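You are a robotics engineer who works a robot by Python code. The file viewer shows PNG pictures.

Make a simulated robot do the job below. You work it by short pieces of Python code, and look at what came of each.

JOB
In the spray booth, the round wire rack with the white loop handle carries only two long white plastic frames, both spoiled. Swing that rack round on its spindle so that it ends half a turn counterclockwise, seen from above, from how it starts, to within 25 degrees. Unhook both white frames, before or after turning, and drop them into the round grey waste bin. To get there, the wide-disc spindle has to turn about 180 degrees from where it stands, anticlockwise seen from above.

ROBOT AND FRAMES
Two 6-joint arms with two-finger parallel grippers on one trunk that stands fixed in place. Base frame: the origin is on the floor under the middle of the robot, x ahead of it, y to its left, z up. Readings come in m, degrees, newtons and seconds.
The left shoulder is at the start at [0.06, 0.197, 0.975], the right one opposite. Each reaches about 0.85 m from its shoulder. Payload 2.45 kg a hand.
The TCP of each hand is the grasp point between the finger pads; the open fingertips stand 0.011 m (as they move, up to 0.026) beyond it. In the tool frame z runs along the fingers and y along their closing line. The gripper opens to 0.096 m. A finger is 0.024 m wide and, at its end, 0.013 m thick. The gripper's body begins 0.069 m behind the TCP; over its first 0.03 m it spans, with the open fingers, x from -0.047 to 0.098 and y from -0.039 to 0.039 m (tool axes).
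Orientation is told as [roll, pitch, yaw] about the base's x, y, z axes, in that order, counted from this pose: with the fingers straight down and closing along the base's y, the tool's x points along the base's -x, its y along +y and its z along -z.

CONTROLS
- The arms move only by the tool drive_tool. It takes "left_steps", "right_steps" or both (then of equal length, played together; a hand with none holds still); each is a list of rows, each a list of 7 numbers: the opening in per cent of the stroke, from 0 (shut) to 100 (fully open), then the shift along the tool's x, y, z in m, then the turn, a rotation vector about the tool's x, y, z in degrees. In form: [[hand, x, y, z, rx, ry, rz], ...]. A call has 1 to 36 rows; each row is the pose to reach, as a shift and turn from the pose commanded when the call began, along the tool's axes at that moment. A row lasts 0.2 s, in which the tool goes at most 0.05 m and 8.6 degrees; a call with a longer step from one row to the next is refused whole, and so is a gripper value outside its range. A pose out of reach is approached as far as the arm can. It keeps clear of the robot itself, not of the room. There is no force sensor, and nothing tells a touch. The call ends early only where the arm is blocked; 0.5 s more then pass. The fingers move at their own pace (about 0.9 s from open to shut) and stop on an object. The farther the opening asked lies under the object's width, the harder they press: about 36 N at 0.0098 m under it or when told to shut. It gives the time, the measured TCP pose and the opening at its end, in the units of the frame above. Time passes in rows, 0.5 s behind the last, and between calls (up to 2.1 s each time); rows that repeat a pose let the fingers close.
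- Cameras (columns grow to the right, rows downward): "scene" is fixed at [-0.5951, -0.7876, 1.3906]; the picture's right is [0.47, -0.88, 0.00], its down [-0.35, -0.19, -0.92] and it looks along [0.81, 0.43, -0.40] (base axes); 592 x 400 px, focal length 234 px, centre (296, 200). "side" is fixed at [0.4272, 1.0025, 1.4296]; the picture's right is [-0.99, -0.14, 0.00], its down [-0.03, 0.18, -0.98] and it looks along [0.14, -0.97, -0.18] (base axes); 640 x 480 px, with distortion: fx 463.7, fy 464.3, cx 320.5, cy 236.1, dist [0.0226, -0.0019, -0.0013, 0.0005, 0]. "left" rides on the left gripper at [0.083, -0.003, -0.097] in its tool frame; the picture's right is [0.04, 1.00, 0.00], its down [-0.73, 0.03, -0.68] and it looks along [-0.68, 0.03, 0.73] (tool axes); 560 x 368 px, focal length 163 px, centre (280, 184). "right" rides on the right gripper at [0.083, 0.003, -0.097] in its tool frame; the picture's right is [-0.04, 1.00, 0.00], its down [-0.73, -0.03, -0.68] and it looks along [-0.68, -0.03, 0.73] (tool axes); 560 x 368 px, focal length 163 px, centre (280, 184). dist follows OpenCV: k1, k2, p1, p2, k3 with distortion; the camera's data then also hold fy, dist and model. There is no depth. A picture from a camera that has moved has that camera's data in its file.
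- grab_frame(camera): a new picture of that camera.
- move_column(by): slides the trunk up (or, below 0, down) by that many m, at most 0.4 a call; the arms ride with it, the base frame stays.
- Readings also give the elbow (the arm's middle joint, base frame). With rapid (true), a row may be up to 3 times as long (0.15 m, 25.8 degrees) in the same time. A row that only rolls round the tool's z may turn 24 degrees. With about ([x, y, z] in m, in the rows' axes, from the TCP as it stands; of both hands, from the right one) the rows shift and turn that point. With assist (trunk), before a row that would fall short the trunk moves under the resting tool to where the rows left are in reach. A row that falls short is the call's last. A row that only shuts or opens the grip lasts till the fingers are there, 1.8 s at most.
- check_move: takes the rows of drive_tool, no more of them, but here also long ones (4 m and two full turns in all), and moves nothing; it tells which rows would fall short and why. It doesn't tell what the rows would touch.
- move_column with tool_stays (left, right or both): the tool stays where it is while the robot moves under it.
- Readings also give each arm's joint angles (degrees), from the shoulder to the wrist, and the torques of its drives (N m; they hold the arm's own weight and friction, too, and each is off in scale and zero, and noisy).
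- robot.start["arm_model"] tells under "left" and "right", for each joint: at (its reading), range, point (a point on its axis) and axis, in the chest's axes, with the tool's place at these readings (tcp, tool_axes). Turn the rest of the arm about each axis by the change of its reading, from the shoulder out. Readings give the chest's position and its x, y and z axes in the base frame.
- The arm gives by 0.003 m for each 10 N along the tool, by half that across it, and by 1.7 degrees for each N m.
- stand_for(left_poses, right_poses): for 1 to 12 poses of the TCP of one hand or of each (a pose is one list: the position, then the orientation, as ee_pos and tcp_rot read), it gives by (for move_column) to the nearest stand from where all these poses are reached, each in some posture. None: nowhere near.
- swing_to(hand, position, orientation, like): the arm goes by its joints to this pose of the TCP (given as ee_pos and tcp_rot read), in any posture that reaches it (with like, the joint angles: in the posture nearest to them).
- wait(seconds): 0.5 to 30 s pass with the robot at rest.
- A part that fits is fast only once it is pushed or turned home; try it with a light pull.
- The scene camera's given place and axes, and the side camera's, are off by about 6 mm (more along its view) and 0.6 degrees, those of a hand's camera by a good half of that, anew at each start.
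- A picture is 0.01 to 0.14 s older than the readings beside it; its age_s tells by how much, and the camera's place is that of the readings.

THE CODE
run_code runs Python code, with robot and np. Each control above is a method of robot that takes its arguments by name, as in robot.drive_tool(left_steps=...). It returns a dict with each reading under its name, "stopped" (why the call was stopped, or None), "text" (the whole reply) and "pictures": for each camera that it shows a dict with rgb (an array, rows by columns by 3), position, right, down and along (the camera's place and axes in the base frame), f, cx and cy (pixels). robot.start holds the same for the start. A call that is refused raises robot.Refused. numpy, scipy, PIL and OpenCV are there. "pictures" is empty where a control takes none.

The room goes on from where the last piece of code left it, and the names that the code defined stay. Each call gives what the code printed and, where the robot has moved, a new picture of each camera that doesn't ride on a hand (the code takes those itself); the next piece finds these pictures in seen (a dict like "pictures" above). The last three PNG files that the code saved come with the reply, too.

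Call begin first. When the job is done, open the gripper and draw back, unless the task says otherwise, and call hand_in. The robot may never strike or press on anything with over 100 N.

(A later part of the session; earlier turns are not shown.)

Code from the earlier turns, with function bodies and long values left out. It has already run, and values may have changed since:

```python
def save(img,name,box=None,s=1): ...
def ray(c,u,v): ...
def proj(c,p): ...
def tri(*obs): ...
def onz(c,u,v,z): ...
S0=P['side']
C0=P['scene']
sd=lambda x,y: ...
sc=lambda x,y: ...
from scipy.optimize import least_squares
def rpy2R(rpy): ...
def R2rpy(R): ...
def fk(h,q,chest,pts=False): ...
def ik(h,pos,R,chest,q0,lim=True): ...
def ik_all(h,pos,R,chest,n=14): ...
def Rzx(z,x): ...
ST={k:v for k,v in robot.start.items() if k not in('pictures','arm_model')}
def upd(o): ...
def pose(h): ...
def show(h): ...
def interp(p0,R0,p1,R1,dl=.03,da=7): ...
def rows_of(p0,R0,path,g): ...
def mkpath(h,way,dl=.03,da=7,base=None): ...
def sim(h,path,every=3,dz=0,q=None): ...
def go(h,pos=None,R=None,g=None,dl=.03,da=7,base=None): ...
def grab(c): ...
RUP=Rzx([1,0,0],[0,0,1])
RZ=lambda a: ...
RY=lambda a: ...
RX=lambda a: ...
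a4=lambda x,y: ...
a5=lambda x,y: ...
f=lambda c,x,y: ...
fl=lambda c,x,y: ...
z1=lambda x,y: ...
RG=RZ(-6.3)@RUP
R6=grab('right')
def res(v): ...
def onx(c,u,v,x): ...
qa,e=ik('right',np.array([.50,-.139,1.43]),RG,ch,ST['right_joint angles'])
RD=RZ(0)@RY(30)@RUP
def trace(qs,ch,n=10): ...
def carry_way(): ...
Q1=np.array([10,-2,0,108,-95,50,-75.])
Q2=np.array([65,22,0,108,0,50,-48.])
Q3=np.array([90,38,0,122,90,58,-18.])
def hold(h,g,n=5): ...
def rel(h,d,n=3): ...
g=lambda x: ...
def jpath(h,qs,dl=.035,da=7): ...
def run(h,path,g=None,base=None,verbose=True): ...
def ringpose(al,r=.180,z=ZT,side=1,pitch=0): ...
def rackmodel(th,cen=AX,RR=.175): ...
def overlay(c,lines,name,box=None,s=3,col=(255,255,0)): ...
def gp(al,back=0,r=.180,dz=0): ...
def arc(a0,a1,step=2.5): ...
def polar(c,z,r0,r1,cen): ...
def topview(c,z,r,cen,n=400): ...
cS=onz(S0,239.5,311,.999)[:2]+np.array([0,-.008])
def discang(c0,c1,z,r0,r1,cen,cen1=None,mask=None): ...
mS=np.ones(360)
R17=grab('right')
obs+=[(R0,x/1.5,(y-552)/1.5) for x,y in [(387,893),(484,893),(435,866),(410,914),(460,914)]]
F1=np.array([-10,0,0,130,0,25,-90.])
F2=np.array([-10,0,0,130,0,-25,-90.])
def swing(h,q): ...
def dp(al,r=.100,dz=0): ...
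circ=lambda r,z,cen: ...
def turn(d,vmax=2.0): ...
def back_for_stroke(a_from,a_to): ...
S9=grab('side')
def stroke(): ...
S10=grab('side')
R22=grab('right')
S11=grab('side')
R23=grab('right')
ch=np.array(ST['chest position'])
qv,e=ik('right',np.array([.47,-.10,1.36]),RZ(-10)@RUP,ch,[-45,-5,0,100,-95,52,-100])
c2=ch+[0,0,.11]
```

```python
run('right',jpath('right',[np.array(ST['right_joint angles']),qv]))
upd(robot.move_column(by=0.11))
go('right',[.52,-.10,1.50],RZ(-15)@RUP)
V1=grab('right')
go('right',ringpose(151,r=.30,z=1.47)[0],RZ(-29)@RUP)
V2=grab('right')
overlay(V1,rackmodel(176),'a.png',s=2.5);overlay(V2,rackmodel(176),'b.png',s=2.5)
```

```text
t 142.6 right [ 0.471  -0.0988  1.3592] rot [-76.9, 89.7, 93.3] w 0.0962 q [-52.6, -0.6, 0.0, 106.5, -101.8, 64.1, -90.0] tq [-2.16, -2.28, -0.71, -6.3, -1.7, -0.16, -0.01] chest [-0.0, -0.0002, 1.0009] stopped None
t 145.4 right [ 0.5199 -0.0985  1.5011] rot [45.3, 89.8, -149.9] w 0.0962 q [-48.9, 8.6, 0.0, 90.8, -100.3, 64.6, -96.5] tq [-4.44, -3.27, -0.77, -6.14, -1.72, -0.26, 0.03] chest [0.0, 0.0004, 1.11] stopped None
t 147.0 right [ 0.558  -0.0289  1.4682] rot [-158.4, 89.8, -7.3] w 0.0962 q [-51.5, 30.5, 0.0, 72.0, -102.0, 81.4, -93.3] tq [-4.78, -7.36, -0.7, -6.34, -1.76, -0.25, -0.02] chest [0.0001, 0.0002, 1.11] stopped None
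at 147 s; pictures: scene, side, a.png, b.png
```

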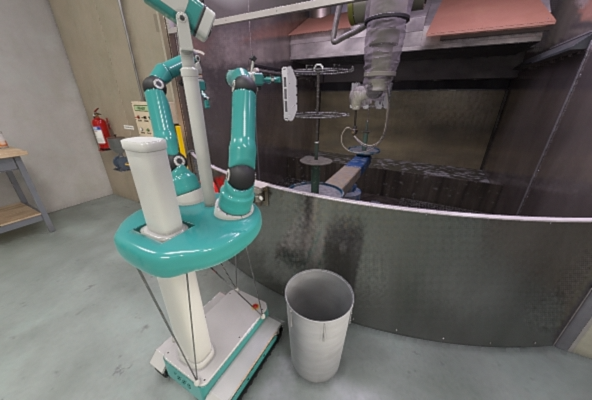

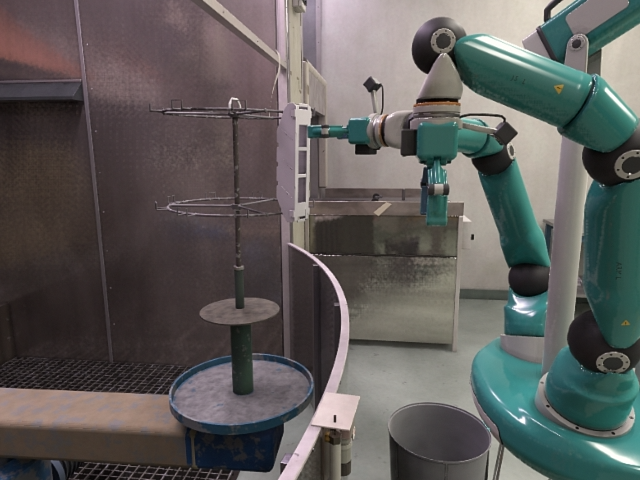

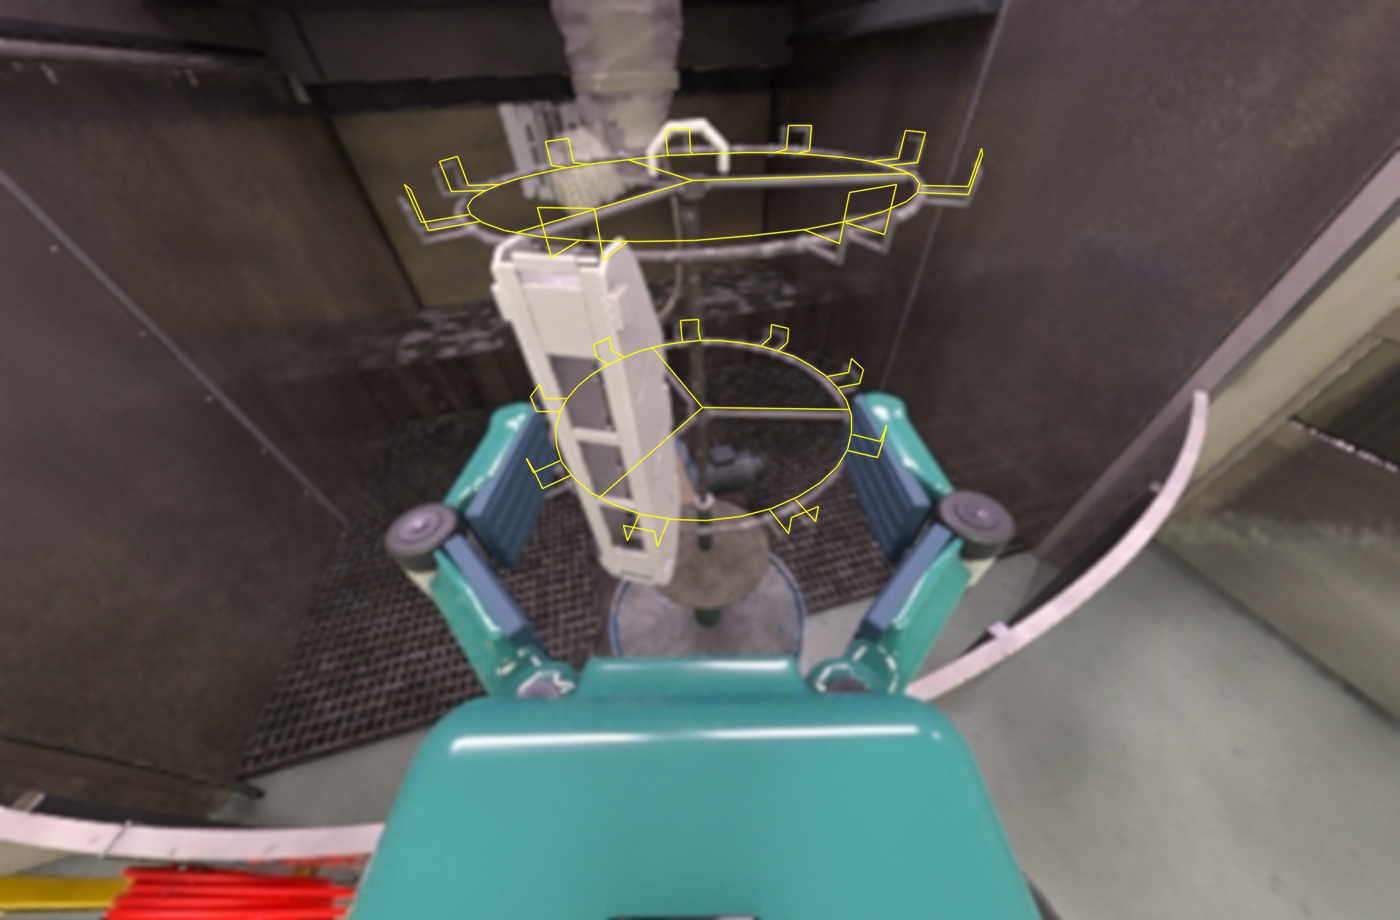

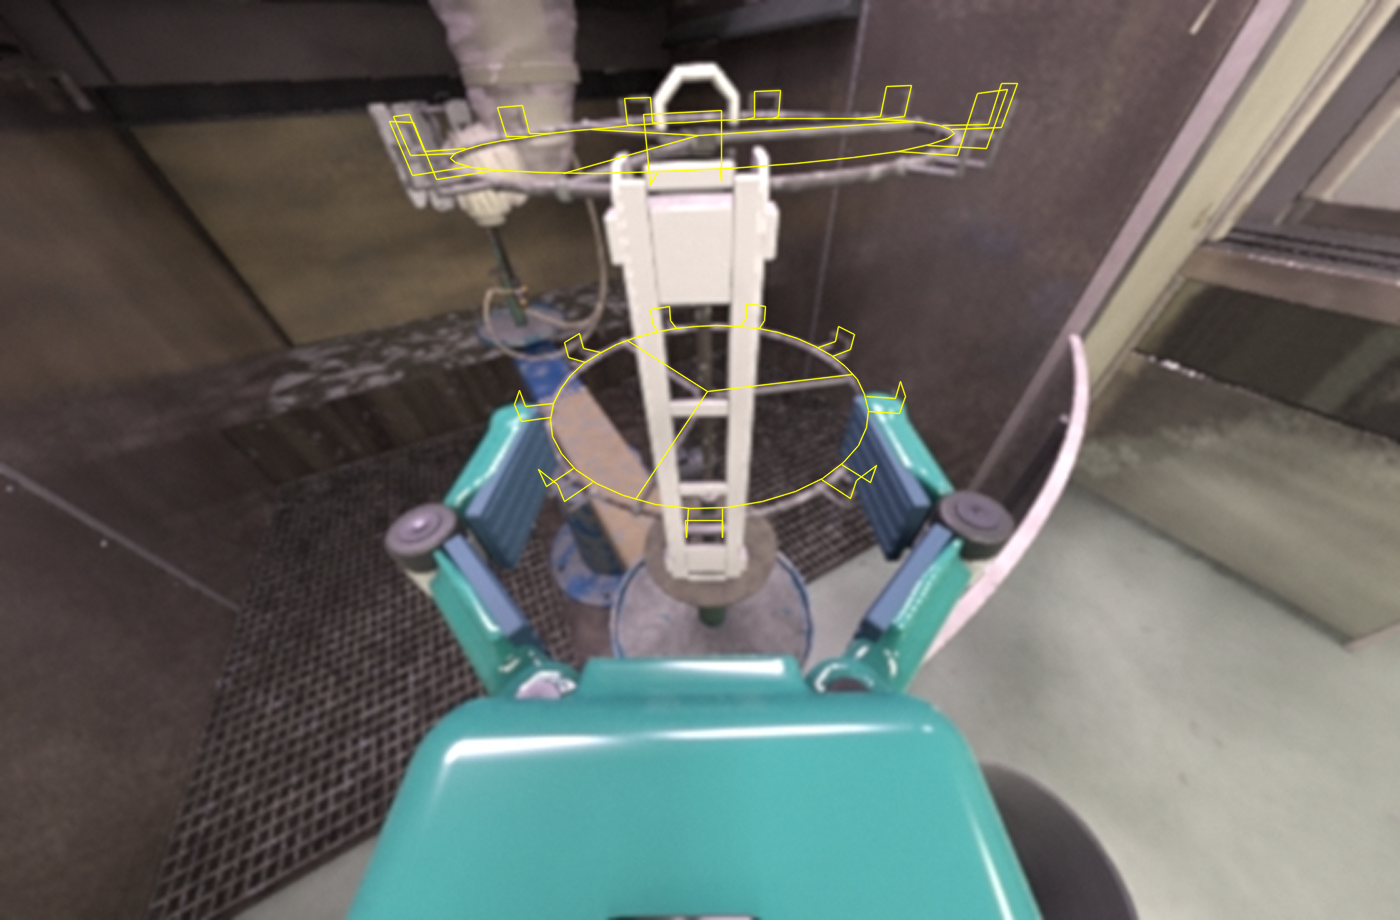

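```python
save(V1['rgb'],'a.png',(185,85,285,245),6);save(V2['rgb'],'b.png',(230,50,330,245),6)
```

```text
at 147 s; pictures: a.png, b.png
```

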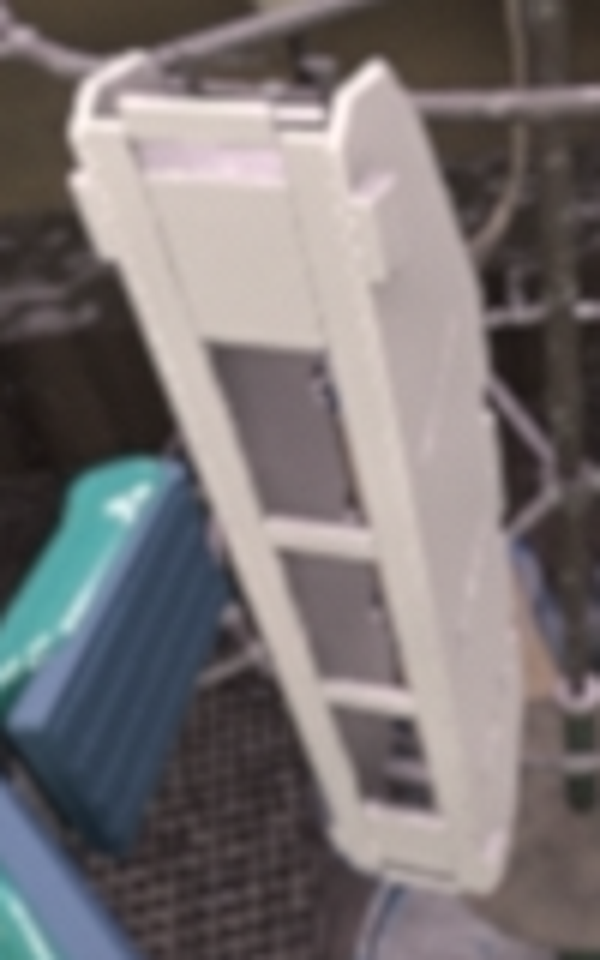

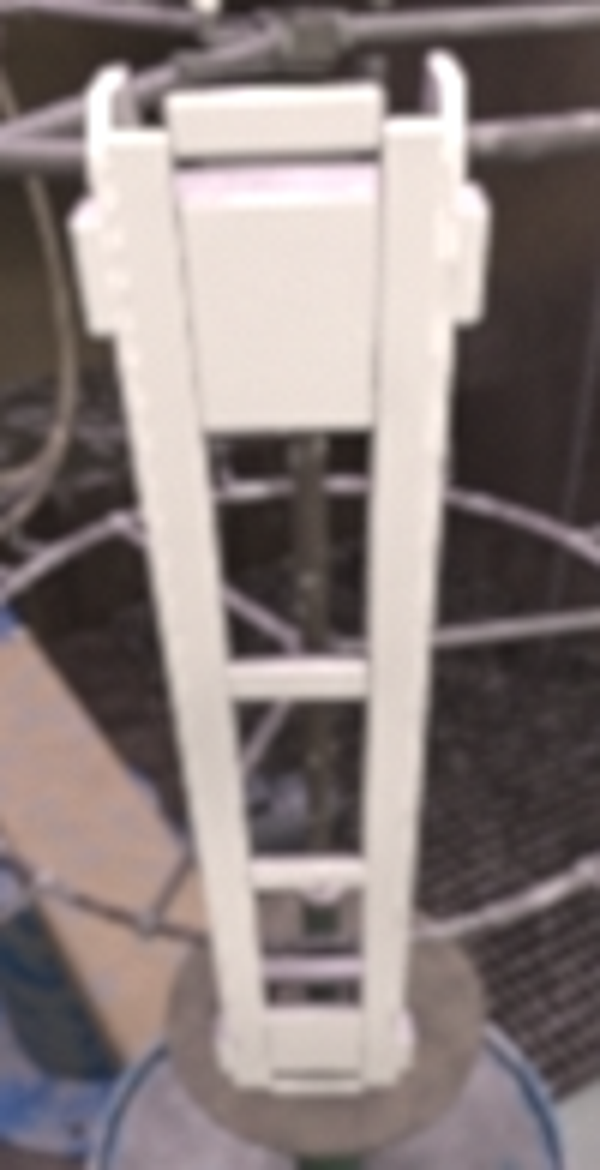

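```python
v1=lambda x,y:(V1,185+x/6,85+y/6);v2=lambda x,y:(V2,230+x/6,50+y/6)
T={}
for n,o in {'tabL':[v1(120,98),v2(168,95)],'tabR':[v1(272,105),v2(383,88)],'winTL':[v1(203,340),v2(203,432)],'winTR':[v1(330,350),v2(373,428)],
 'r1L':[v1(275,548),v2(233,698)],'r1R':[v1(378,558),v2(367,697)],'r2L':[v1(330,703),v2(252,887)],'r2R':[v1(416,716),v2(364,884)],'botL':[v1(362,803),v2(267,1008)],'botR':[v1(442,815),v2(362,1007)],
 'wallL':[v1(135,52),v2(118,66)],'wallR':[v1(377,58),v2(440,52)]}.items():
    T[n],e=tri(*o);print(n,T[n],e)
for a,b in[('tabL','tabR'),('winTL','winTR'),('r1L','r1R'),('r2L','r2R'),('wallL','wallR')]:
    d=T[a]-T[b];print((T[a]+T[b])/2,np.degrees(np.arctan2(-d[0],d[1])),np.linalg.norm(d))
print(tri(f(V1,690,188),v2(312,35)))
```

```text
tabL [ 0.6232 -0.0478  1.5339] [0.0005, 0.0005]
tabR [ 0.6092 -0.0732  1.5336] [0.0005, 0.0005]
winTL [ 0.6244 -0.0483  1.4873] [0.0001, 0.0001]
winTR [ 0.611  -0.0734  1.487 ] [0.0004, 0.0004]
r1L [ 0.6256 -0.0492  1.4303] [0.0004, 0.0004]
r1R [ 0.6122 -0.0734  1.4305] [0.0004, 0.0004]
r2L [ 0.629  -0.0503  1.3679] [0.0007, 0.0007]
r2R [ 0.6134 -0.074   1.3709] [0.0003, 0.0003]
botL [ 0.6281 -0.0505  1.3179] [0.0001, 0.0001]
botR [ 0.6159 -0.075   1.3168] [0.0005, 0.0005]
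wallL [ 0.6464 -0.0497  1.5356] [0.0006, 0.0006]
wallR [ 0.6246 -0.0931  1.5351] [0.0006, 0.0006]
[ 0.6162 -0.0605  1.5338] -28.825703212937874 0.028969832113649334
[ 0.6177 -0.0609  1.4872] -28.085171627751325 0.028479520600304717
[ 0.6189 -0.0613  1.4304] -28.972107872033874 0.02768661735580664
[ 0.6212 -0.0622  1.3694] -33.30273078496367 0.02850585313607823
[ 0.6355 -0.0714  1.5353] -26.5923872341243 0.04850266936803534
(array([ 0.7969, -0.1675,  1.5229]), [0.0001, 0.0001])
at 147 s; pictures: none, as the robot has not moved
```

```python
RG2=RZ(-28.7)@RY(-1.2)@RUP;n2=RG2[:,2];up2=RG2[:,0];print(n2,up2)
G2=np.array([.6183,-.0611,1.455])+n2*.020
run('right',mkpath('right',[(G2-n2*.06,RG2),(G2,RG2)],dl=.015))
V3=grab('right');save(V3['rgb'],'a.png',s=2.5)
```

```text
[ 0.877  -0.4801  0.0209] [-0.0184  0.0101  0.9998]
t 149.4 right [ 0.6339 -0.0711  1.4563] rot [-168.9, 89.1, -17.7] w 0.0962 q [-41.6, 34.8, 0.0, 64.8, -104.5, 71.2, -93.7] tq [-5.56, -9.19, -0.7, -6.17, -1.68, -0.25, -0.04] chest [0.0002, 0.0005, 1.11] stopped None
at 149 s; pictures: scene, side, a.png
```

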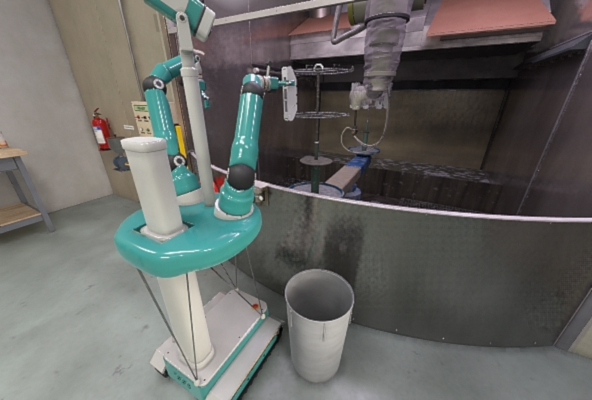

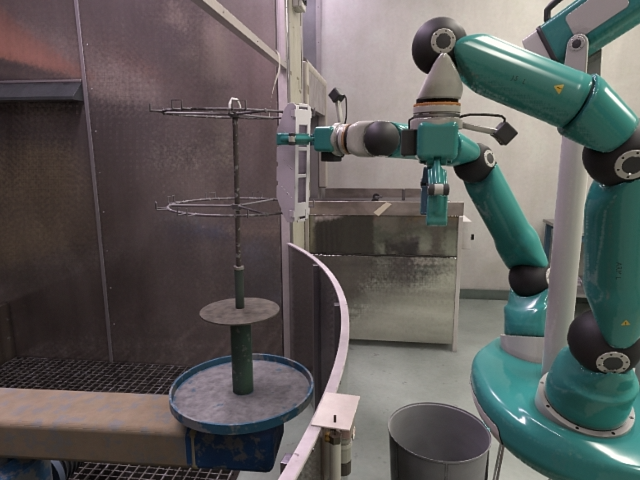

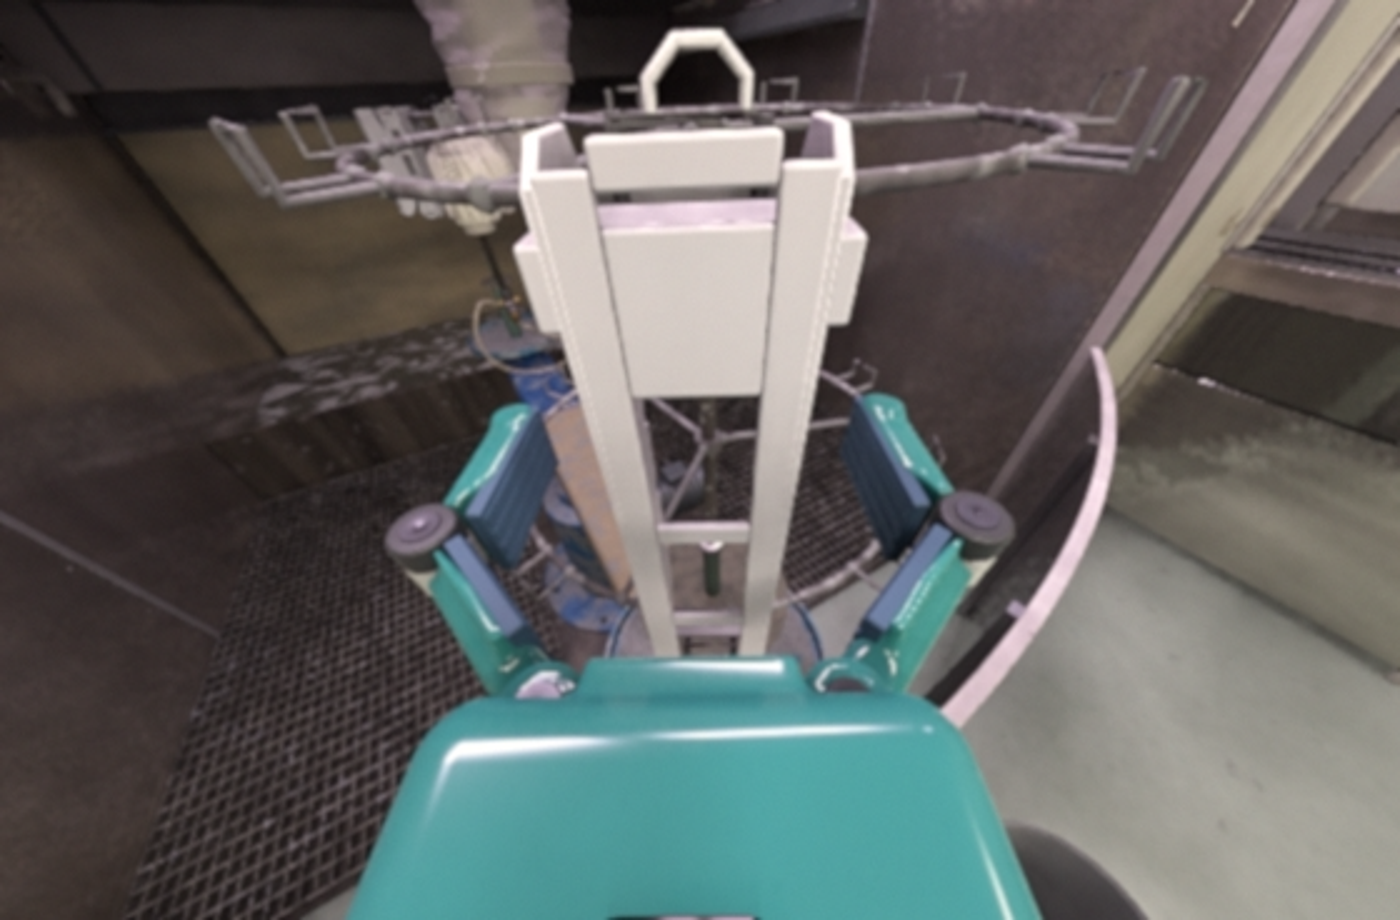

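```python
S12=grab('side')
hold('right',62,3);hold('right',45,4)
rel('right',up2*.014,4)
S13=grab('side')
rel('right',up2*.015,4)
S14=grab('side');V4=grab('right')
save(np.vstack([np.asarray(c['rgb'])[85:235,140:340] for c in(S12,S13,S14)]),'b.png',s=4)
save(V4['rgb'][:260,140:420],'a.png',s=3)
```

```text
t 150.6 right [ 0.6333 -0.0701  1.4568] rot [-170.0, 89.1, -18.9] w 0.06 q [-41.6, 34.7, 0.0, 64.8, -104.4, 71.2, -93.7] tq [-5.85, -8.74, -0.81, -6.49, -1.82, -0.18, -0.01] chest [0.0003, 0.0005, 1.11] stopped None
t 152.0 right [ 0.6337 -0.0699  1.4548] rot [-171.1, 89.3, -20.0] w 0.052 q [-41.7, 34.6, 0.0, 65.2, -104.5, 71.3, -93.5] tq [-6.09, -8.91, -0.6, -6.56, -1.92, -0.19, -0.03] chest [0.0003, 0.0005, 1.11] stopped None
t 153.1 right [ 0.6336 -0.0694  1.4692] rot [-166.6, 89.3, -15.4] w 0.052 q [-42.0, 35.3, 0.0, 61.2, -103.2, 70.9, -97.0] tq [-6.37, -9.26, -0.82, -6.06, -2.03, -0.35, -0.01] chest [0.0003, 0.0004, 1.1101] stopped None
t 154.2 right [ 0.6331 -0.0724  1.4845] rot [-169.6, 89.3, -18.6] w 0.052 q [-42.5, 36.1, 0.0, 57.0, -102.0, 70.5, -100.6] tq [-6.61, -9.19, -0.65, -6.3, -2.02, -0.44, -0.02] chest [0.0004, 0.0005, 1.11] stopped None
at 154 s; pictures: scene, side, b.png, a.png
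```

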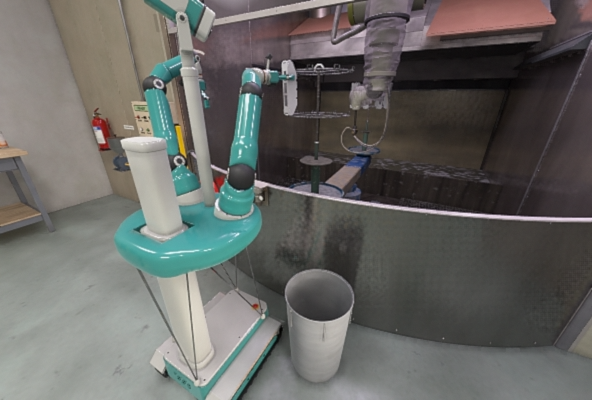

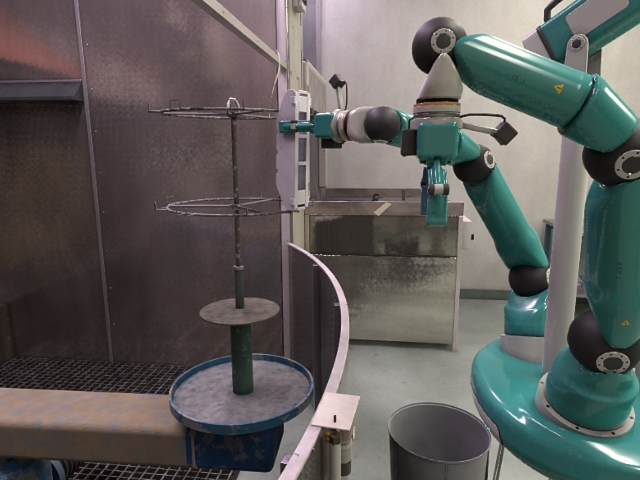

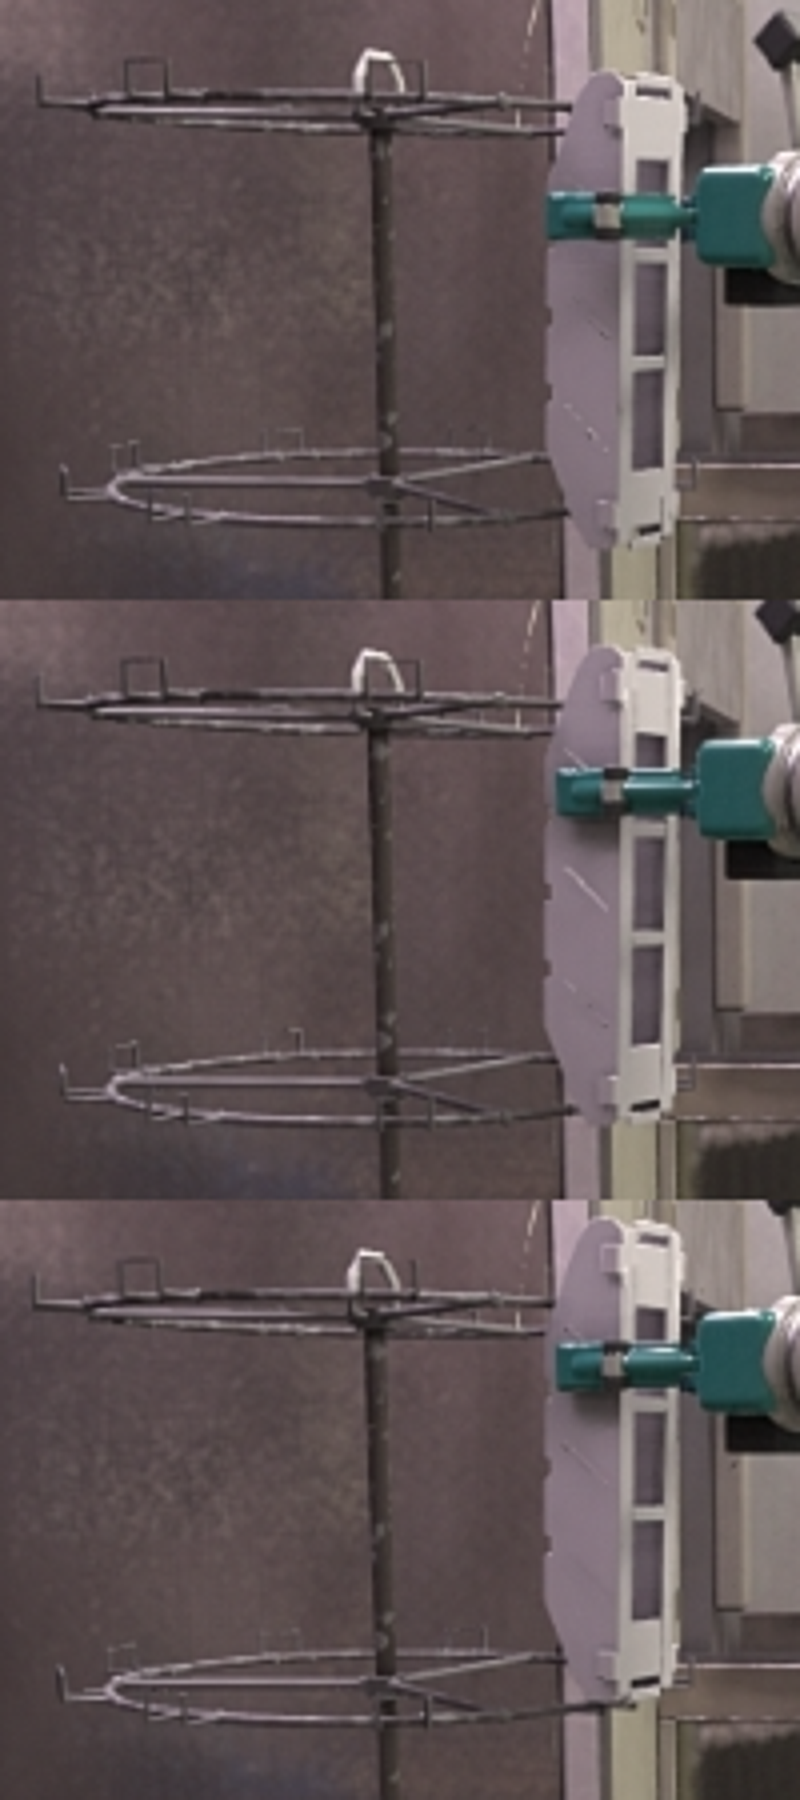

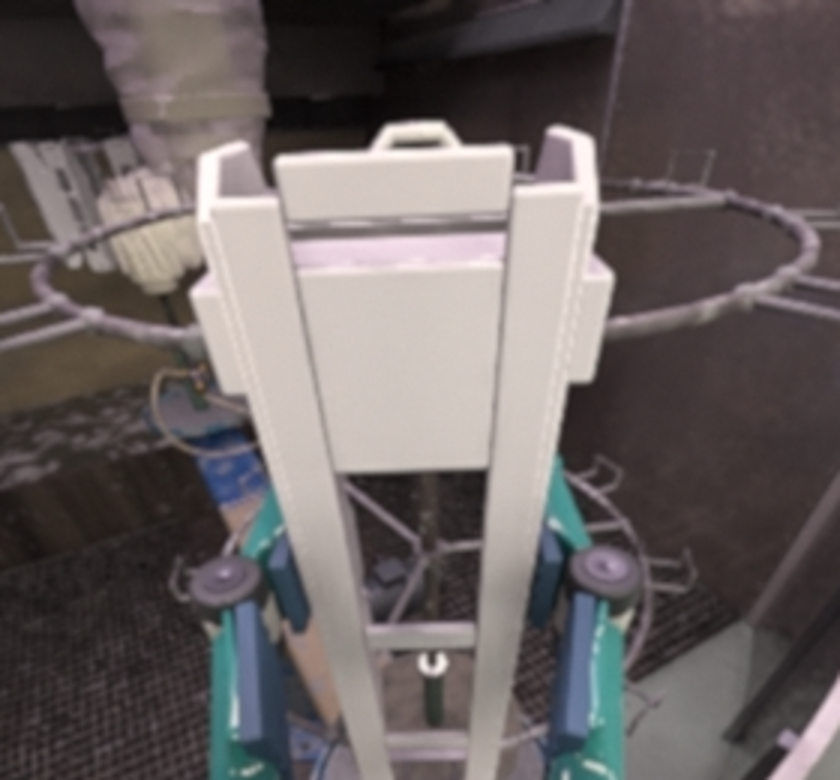

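```python
rel('right',-n2*.014+np.array([0,0,.001]),4)
S15=grab('side');V5=grab('right')
save(np.vstack([np.asarray(c['rgb'])[85:235,140:340] for c in(S14,S15)]),'b.png',s=4)
```

```text
t 155.5 right [ 0.6227 -0.0643  1.4857] rot [-170.2, 89.2, -19.1] w 0.052 q [-44.0, 35.2, 0.0, 58.9, -102.2, 72.2, -99.9] tq [-6.61, -8.99, -0.84, -6.91, -1.92, -0.28, -0.03] chest [0.0004, 0.0004, 1.11] stopped None
at 155 s; pictures: scene, side, b.png
```

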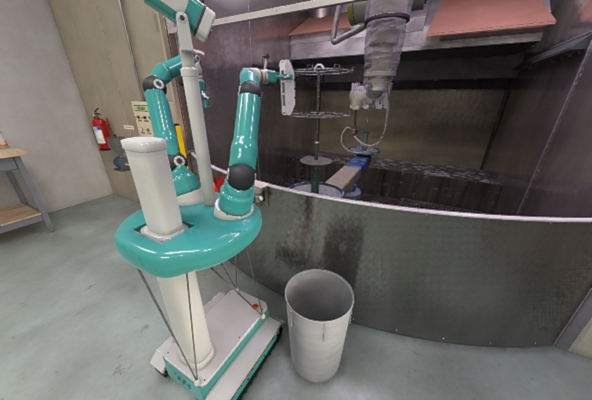

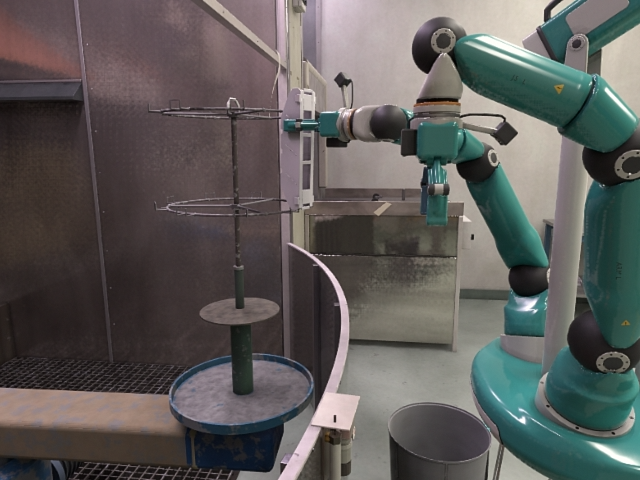

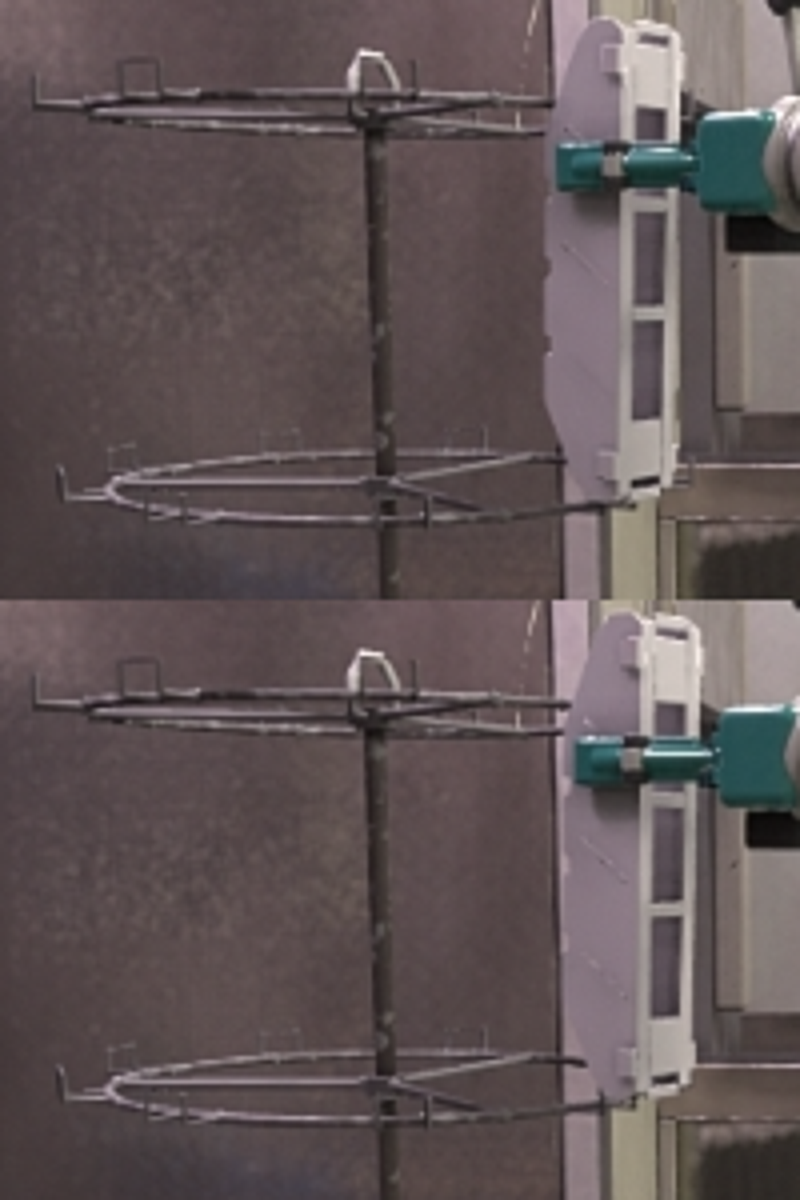

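```python
p,R=pose('right')
run('right',mkpath('right',[(p-n2*.035,R)],dl=.01)+mkpath('right',[(p-n2*.085,R),([.496,-.137,1.50],RG)],dl=.025,base=(p-n2*.035,R)))
run('right',jpath('right',[np.array(ST['right_joint angles']),Q1,Q2,Q3]))
go('right',[.262,-.475,.74],RD)
V6=grab('right');save(V6['rgb'],'a.png',s=2)
```

```text
t 158.3 right [ 0.4941 -0.1359  1.4994] rot [131.7, 89.7, -54.4] w 0.052 q [-44.9, -3.8, 0.0, 100.9, -98.7, 51.4, -99.1] tq [-3.17, -1.59, -0.69, -7.33, -1.62, -0.25, -0.02] chest [0.0001, 0.0006, 1.11] stopped None
t 170.2 right [ 0.248  -0.5338  0.855 ] rot [26.3, 53.6, -148.5] w 0.052 q [90.1, 37.6, 0.0, 122.6, 90.1, 57.9, -18.4] tq [-1.16, -10.48, -0.61, -1.66, -0.1, 1.33, 0.04] chest [0.0, 0.0004, 1.11] stopped None
t 171.6 right [ 0.2629 -0.4745  0.7424] rot [0.1, 60.2, 179.8] w 0.052 q [88.3, 59.8, 0.0, 119.4, 102.7, 62.2, -22.0] tq [-1.64, -10.56, -0.74, 0.72, -0.54, 1.12, 0.01] chest [0.0, 0.0003, 1.1101] stopped None
at 172 s; pictures: scene, side, a.png
```

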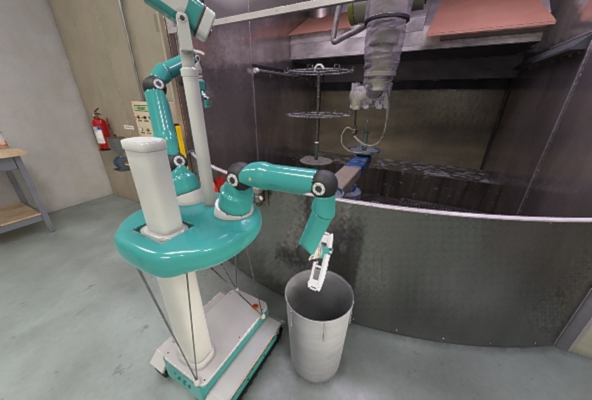

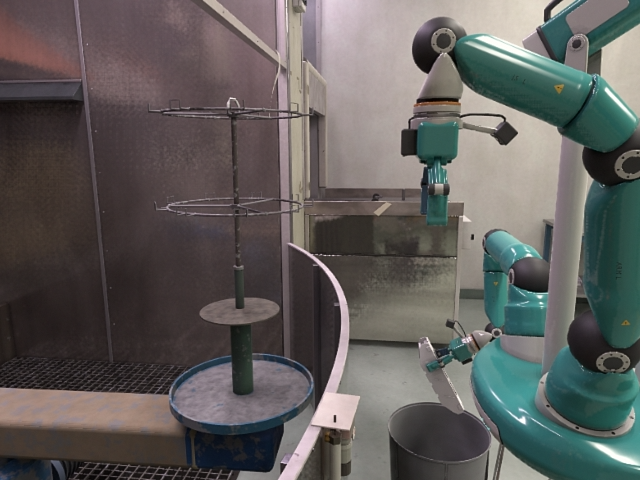

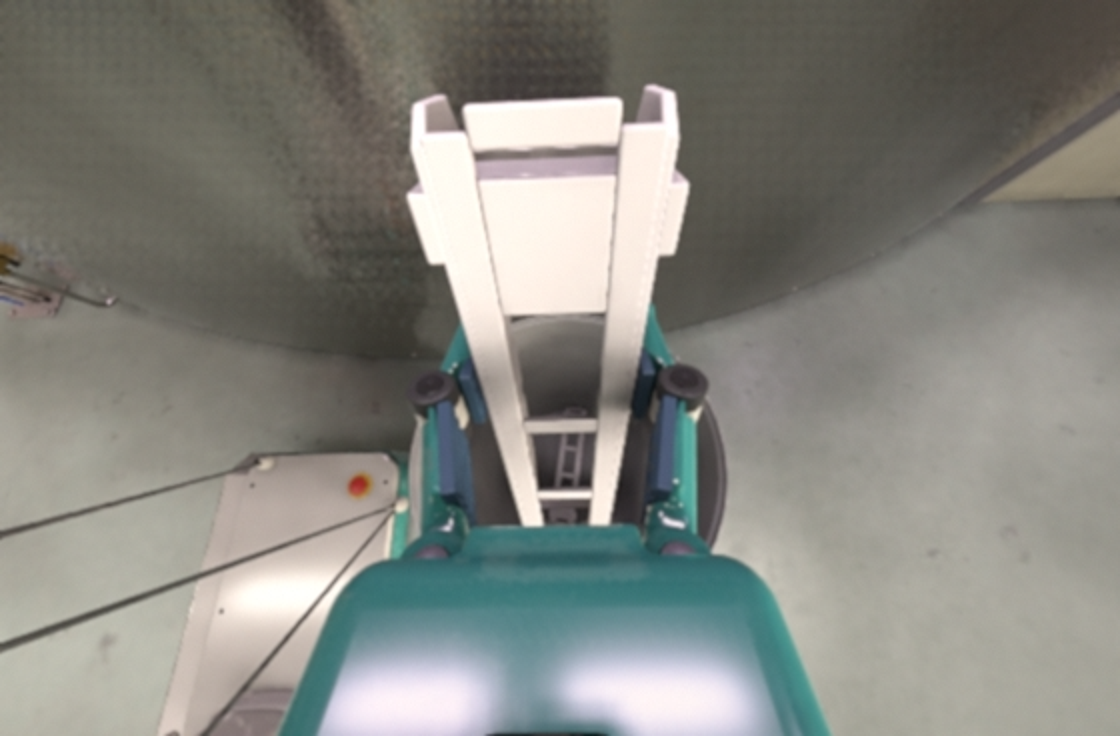

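```python
go('right',[.265,-.475,.56],RD)
hold('right',100,5)
go('right',[.265,-.475,.74],RD)
V7=grab('right');save(V7['rgb'],'a.png',(190,140,380,290),5)
```

```text
t 173.4 right [ 0.2647 -0.4752  0.5583] rot [-0.1, 60.2, 179.8] w 0.052 q [88.3, 91.3, 0.0, 80.0, 98.0, 60.5, -12.9] tq [-1.71, -9.98, -0.61, 0.08, -0.36, 1.17, -0.06] chest [0.0, 0.0004, 1.1101] stopped None
t 175.2 right [ 0.2651 -0.4752  0.5583] rot [-0.1, 60.1, 179.8] w 0.0961 q [88.2, 91.3, 0.0, 80.0, 98.2, 60.5, -12.9] tq [-1.16, -9.71, -0.54, -0.33, -0.35, 1.08, 0.0] chest [0.0, 0.0005, 1.11] stopped None
t 177.1 right [ 0.2653 -0.4747  0.7395] rot [0.0, 59.7, -179.7] w 0.0961 q [87.9, 60.0, 0.0, 118.4, 102.4, 61.3, -21.2] tq [-0.82, -9.78, -0.79, 0.01, -0.63, 1.12, 0.03] chest [0.0, 0.0005, 1.11] stopped None
at 177 s; pictures: scene, side, a.png
```

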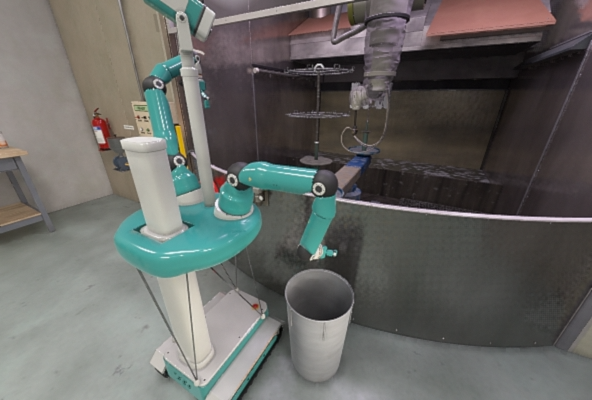

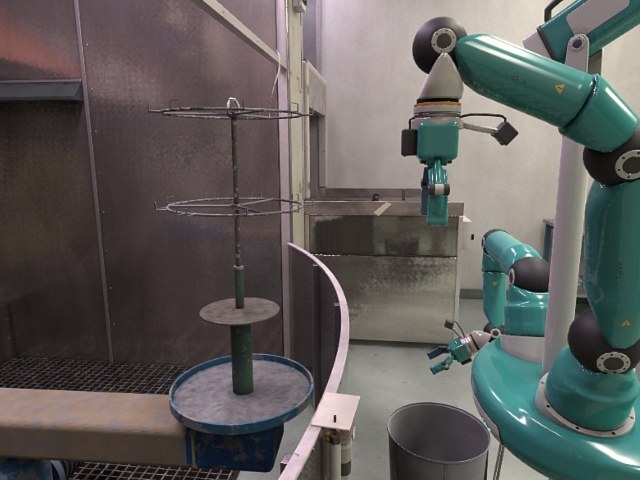

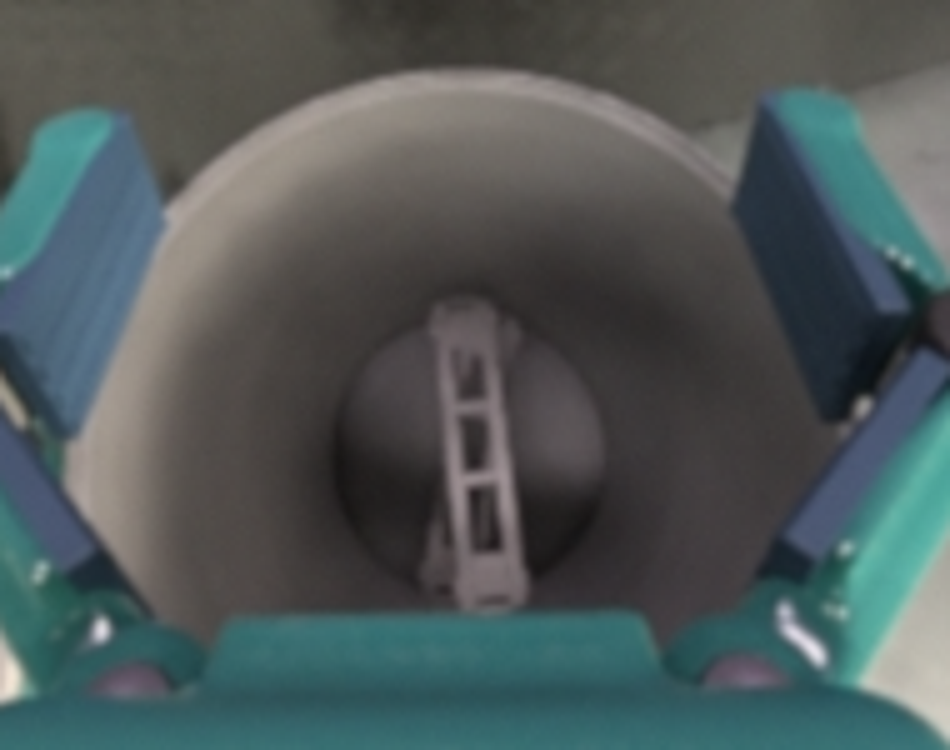

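```python
ch=np.array(ST['chest position'])
qa2,e=ik('right',np.array([.49,-.139,1.42]),RG,ch,qa)
run('right',jpath('right',[np.array(ST['right_joint angles']),Q3,Q2,Q1,qa2]))
go('right',[.545,-.144,1.38],RG)
V8=grab('right');S16=grab('side')
overlay(V8,rackmodel(176),'a.png',(150,0,420,270),s=4)
def fitc(c,pts,z=1.005):
    return least_squares(lambda v:[np.linalg.norm(onz(c,u,w,z)[:2]-v[:2])-v[2] for u,w in pts],[.82,-.175,.105]).x
c17=fitc(R17,[(u,w) for c,u,w in obs if c is R17]);c6=fitc(R6,[(u,w) for c,u,w in obs if c is R6]);print(c17,c6)
save(np.hstack([topview(R17,1.005,.12,c17),topview(V8,1.005,.12,c6)[::-1,::-1]]).astype(float).clip(60,170)*2.3-138,'b.png',s=1.5)
mm=np.ones(360);mm[:30]=0;mm[325:]=0
print('hand',discang(R17,V8,1.005,.035,.09,c17,c6,mask=mm))
cs=fitc(S0,[(150+x/3,240+y/3) for x,y in[(149,218),(388,206),(265,254),(310,173),(200,181),(190,248),(345,240)]],1.0);print(cs)
print('side',discang(S0,S16,1.0,.04,.092,cs,mask=mS))
save(np.hstack([np.asarray(c['rgb'])[85:400,140:330] for c in(S0,S16)]),'c.png',s=3)
```

```text
t 189.6 right [ 0.4867 -0.1418  1.4216] rot [-104.8, 89.7, 69.1] w 0.0961 q [-41.5, -6.7, 0.0, 118.1, -111.1, 51.9, -80.0] tq [-2.31, -1.68, -0.55, -6.86, -1.54, 0.08, -0.06] chest [0.0002, 0.0006, 1.11] stopped None
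t 190.6 right [ 0.5464 -0.1434  1.3802] rot [-106.4, 89.7, 67.5] w 0.0961 q [-31.9, 1.6, 0.0, 117.1, -124.1, 47.6, -66.3] tq [-3.44, -4.08, -0.5, -7.16, -1.17, 0.39, -0.04] chest [0.0004, 0.0005, 1.11] stopped None
[ 0.8188 -0.1759  0.1102] [ 0.8165 -0.172   0.1077]
hand (176, 0.61, 'next', 277, 0.32)
[ 0.8136 -0.1628  0.109 ]
side (178, 0.43, 'next', 104, 0.24)
at 191 s; pictures: scene, side, a.png, b.png, c.png
```

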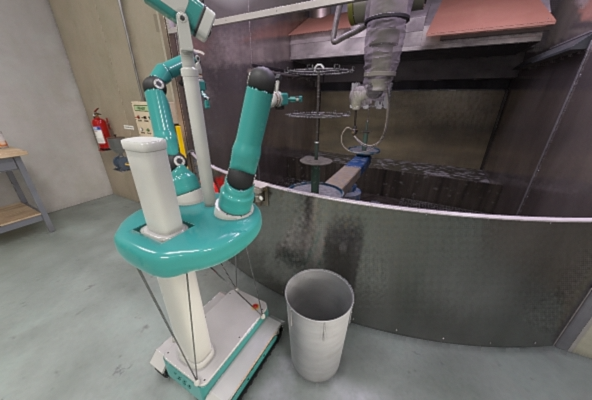

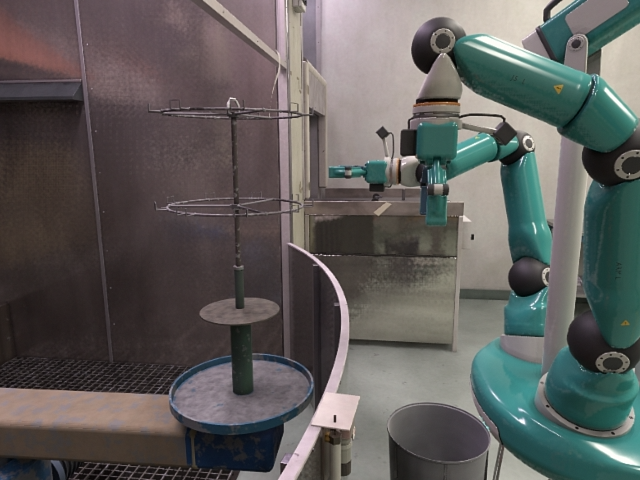

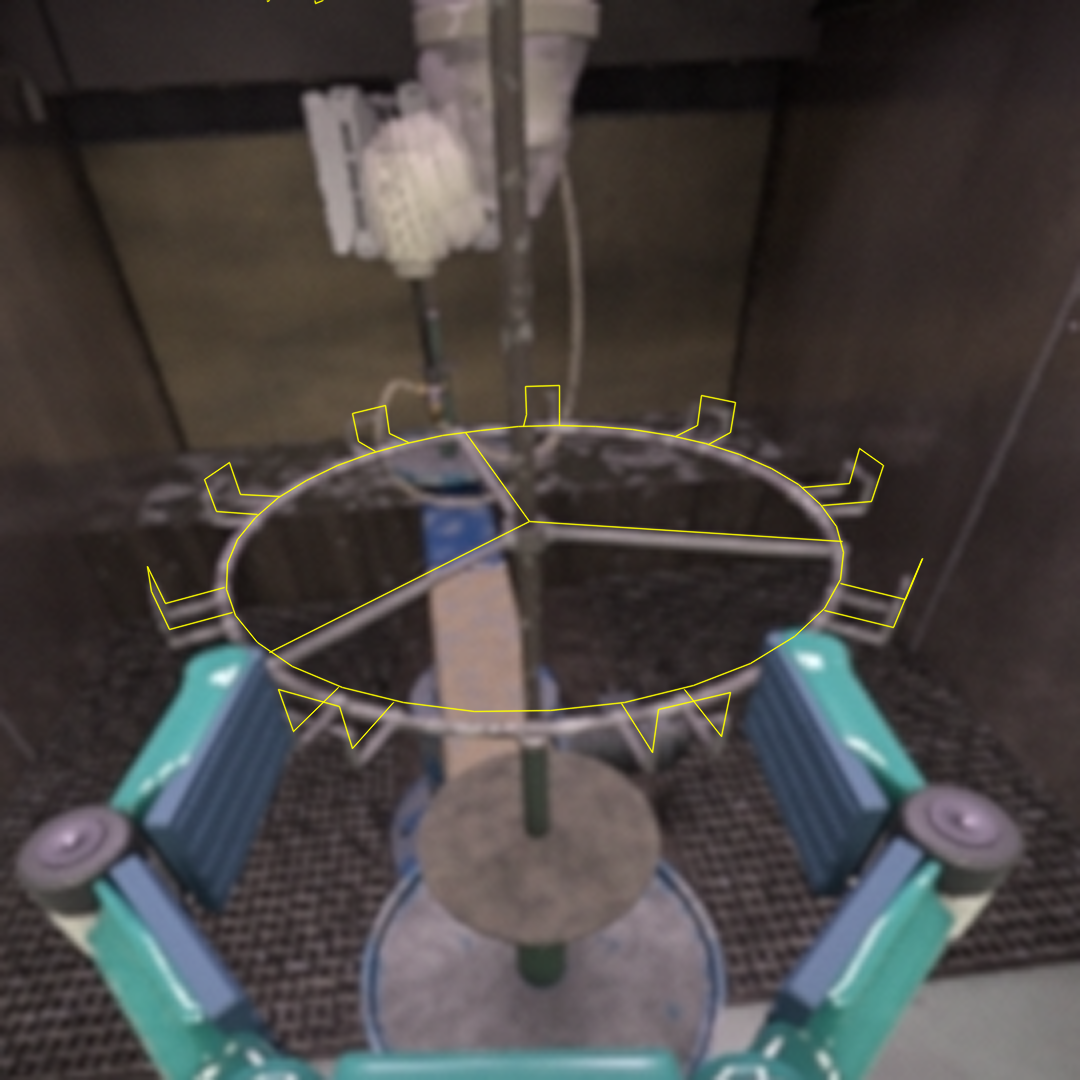

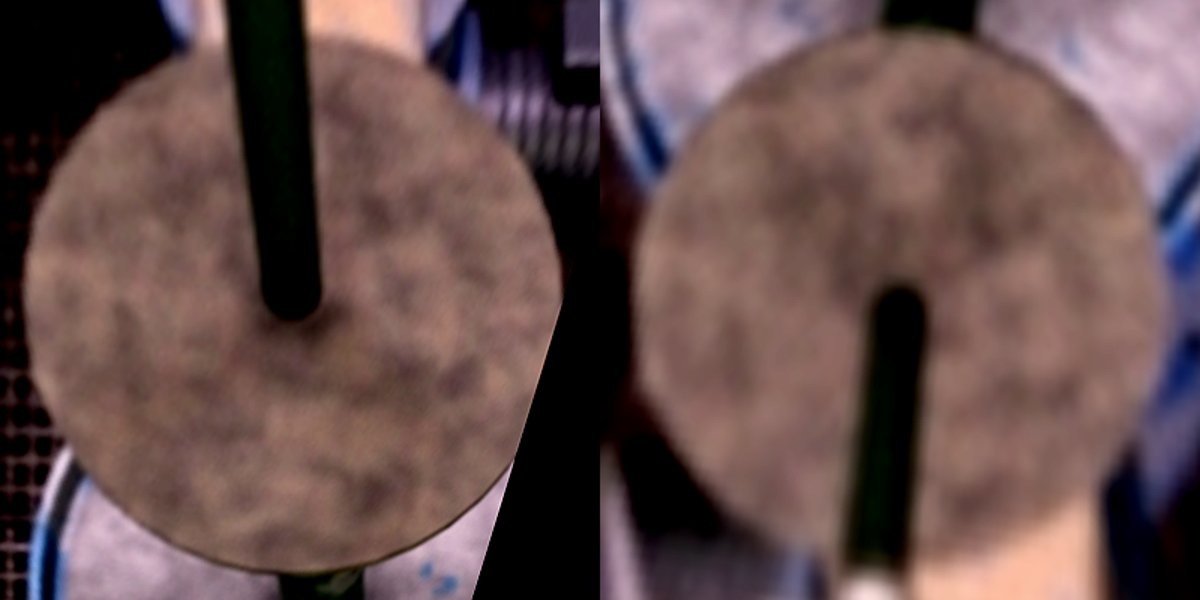

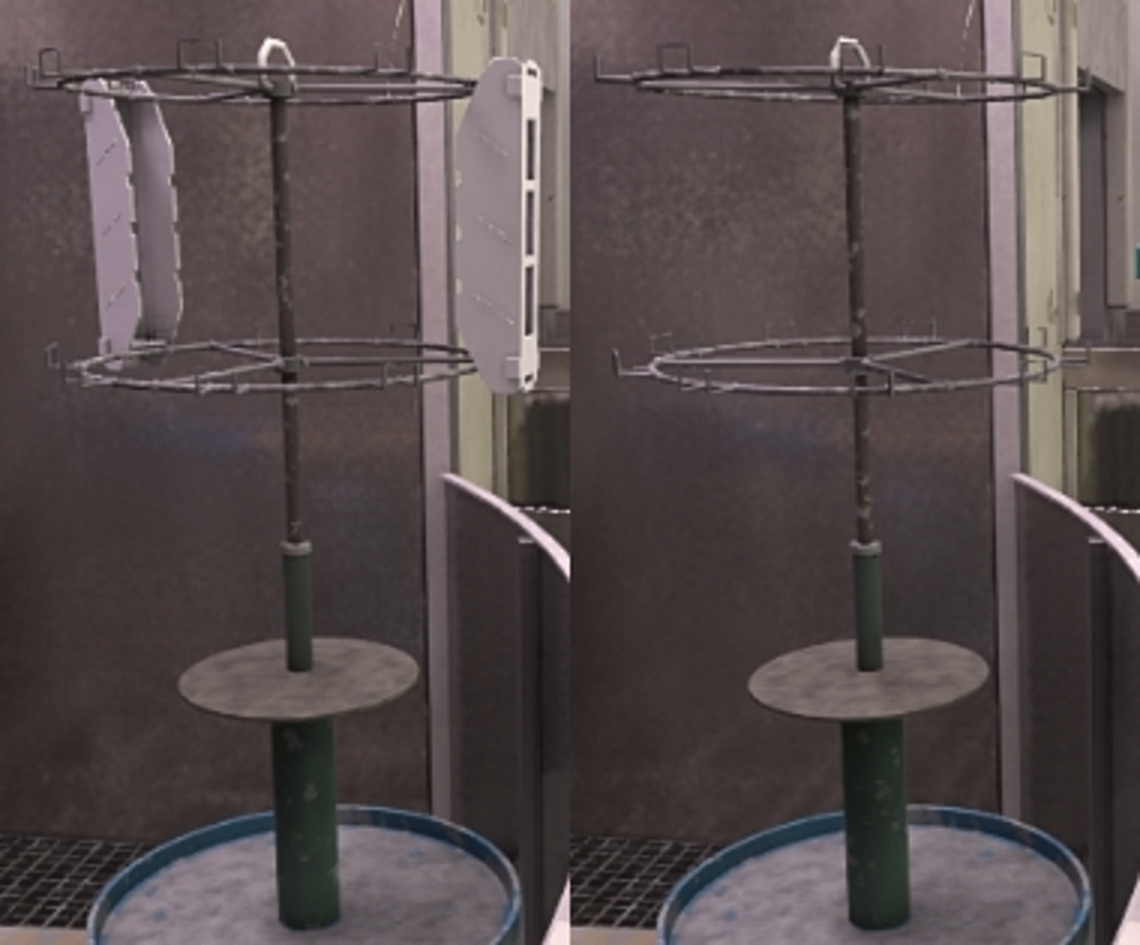

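```python
go('right',[.43,-.16,1.42],RG)
upd(robot.wait(seconds=3))
S17=grab('side');C17=grab('scene')
print(discang(S16,S17,1.0,.04,.092,cs,mask=mS))
save(np.hstack([np.asarray(c['rgb'])[250:400,260:380] for c in(C0,C17)]),'a.png',s=4)
```

```text
t 192.1 right [ 0.429  -0.1611  1.4193] rot [97.0, 89.5, -89.6] w 0.0961 q [-48.1, -16.3, 0.0, 125.7, -106.0, 57.5, -85.5] tq [-1.58, 1.01, -0.69, -7.07, -1.69, -0.07, -0.02] chest [-0.0001, 0.0005, 1.11] stopped None
(0, 0.99, 'next', 255, 0.32)
at 195 s; pictures: scene, side, a.png
```

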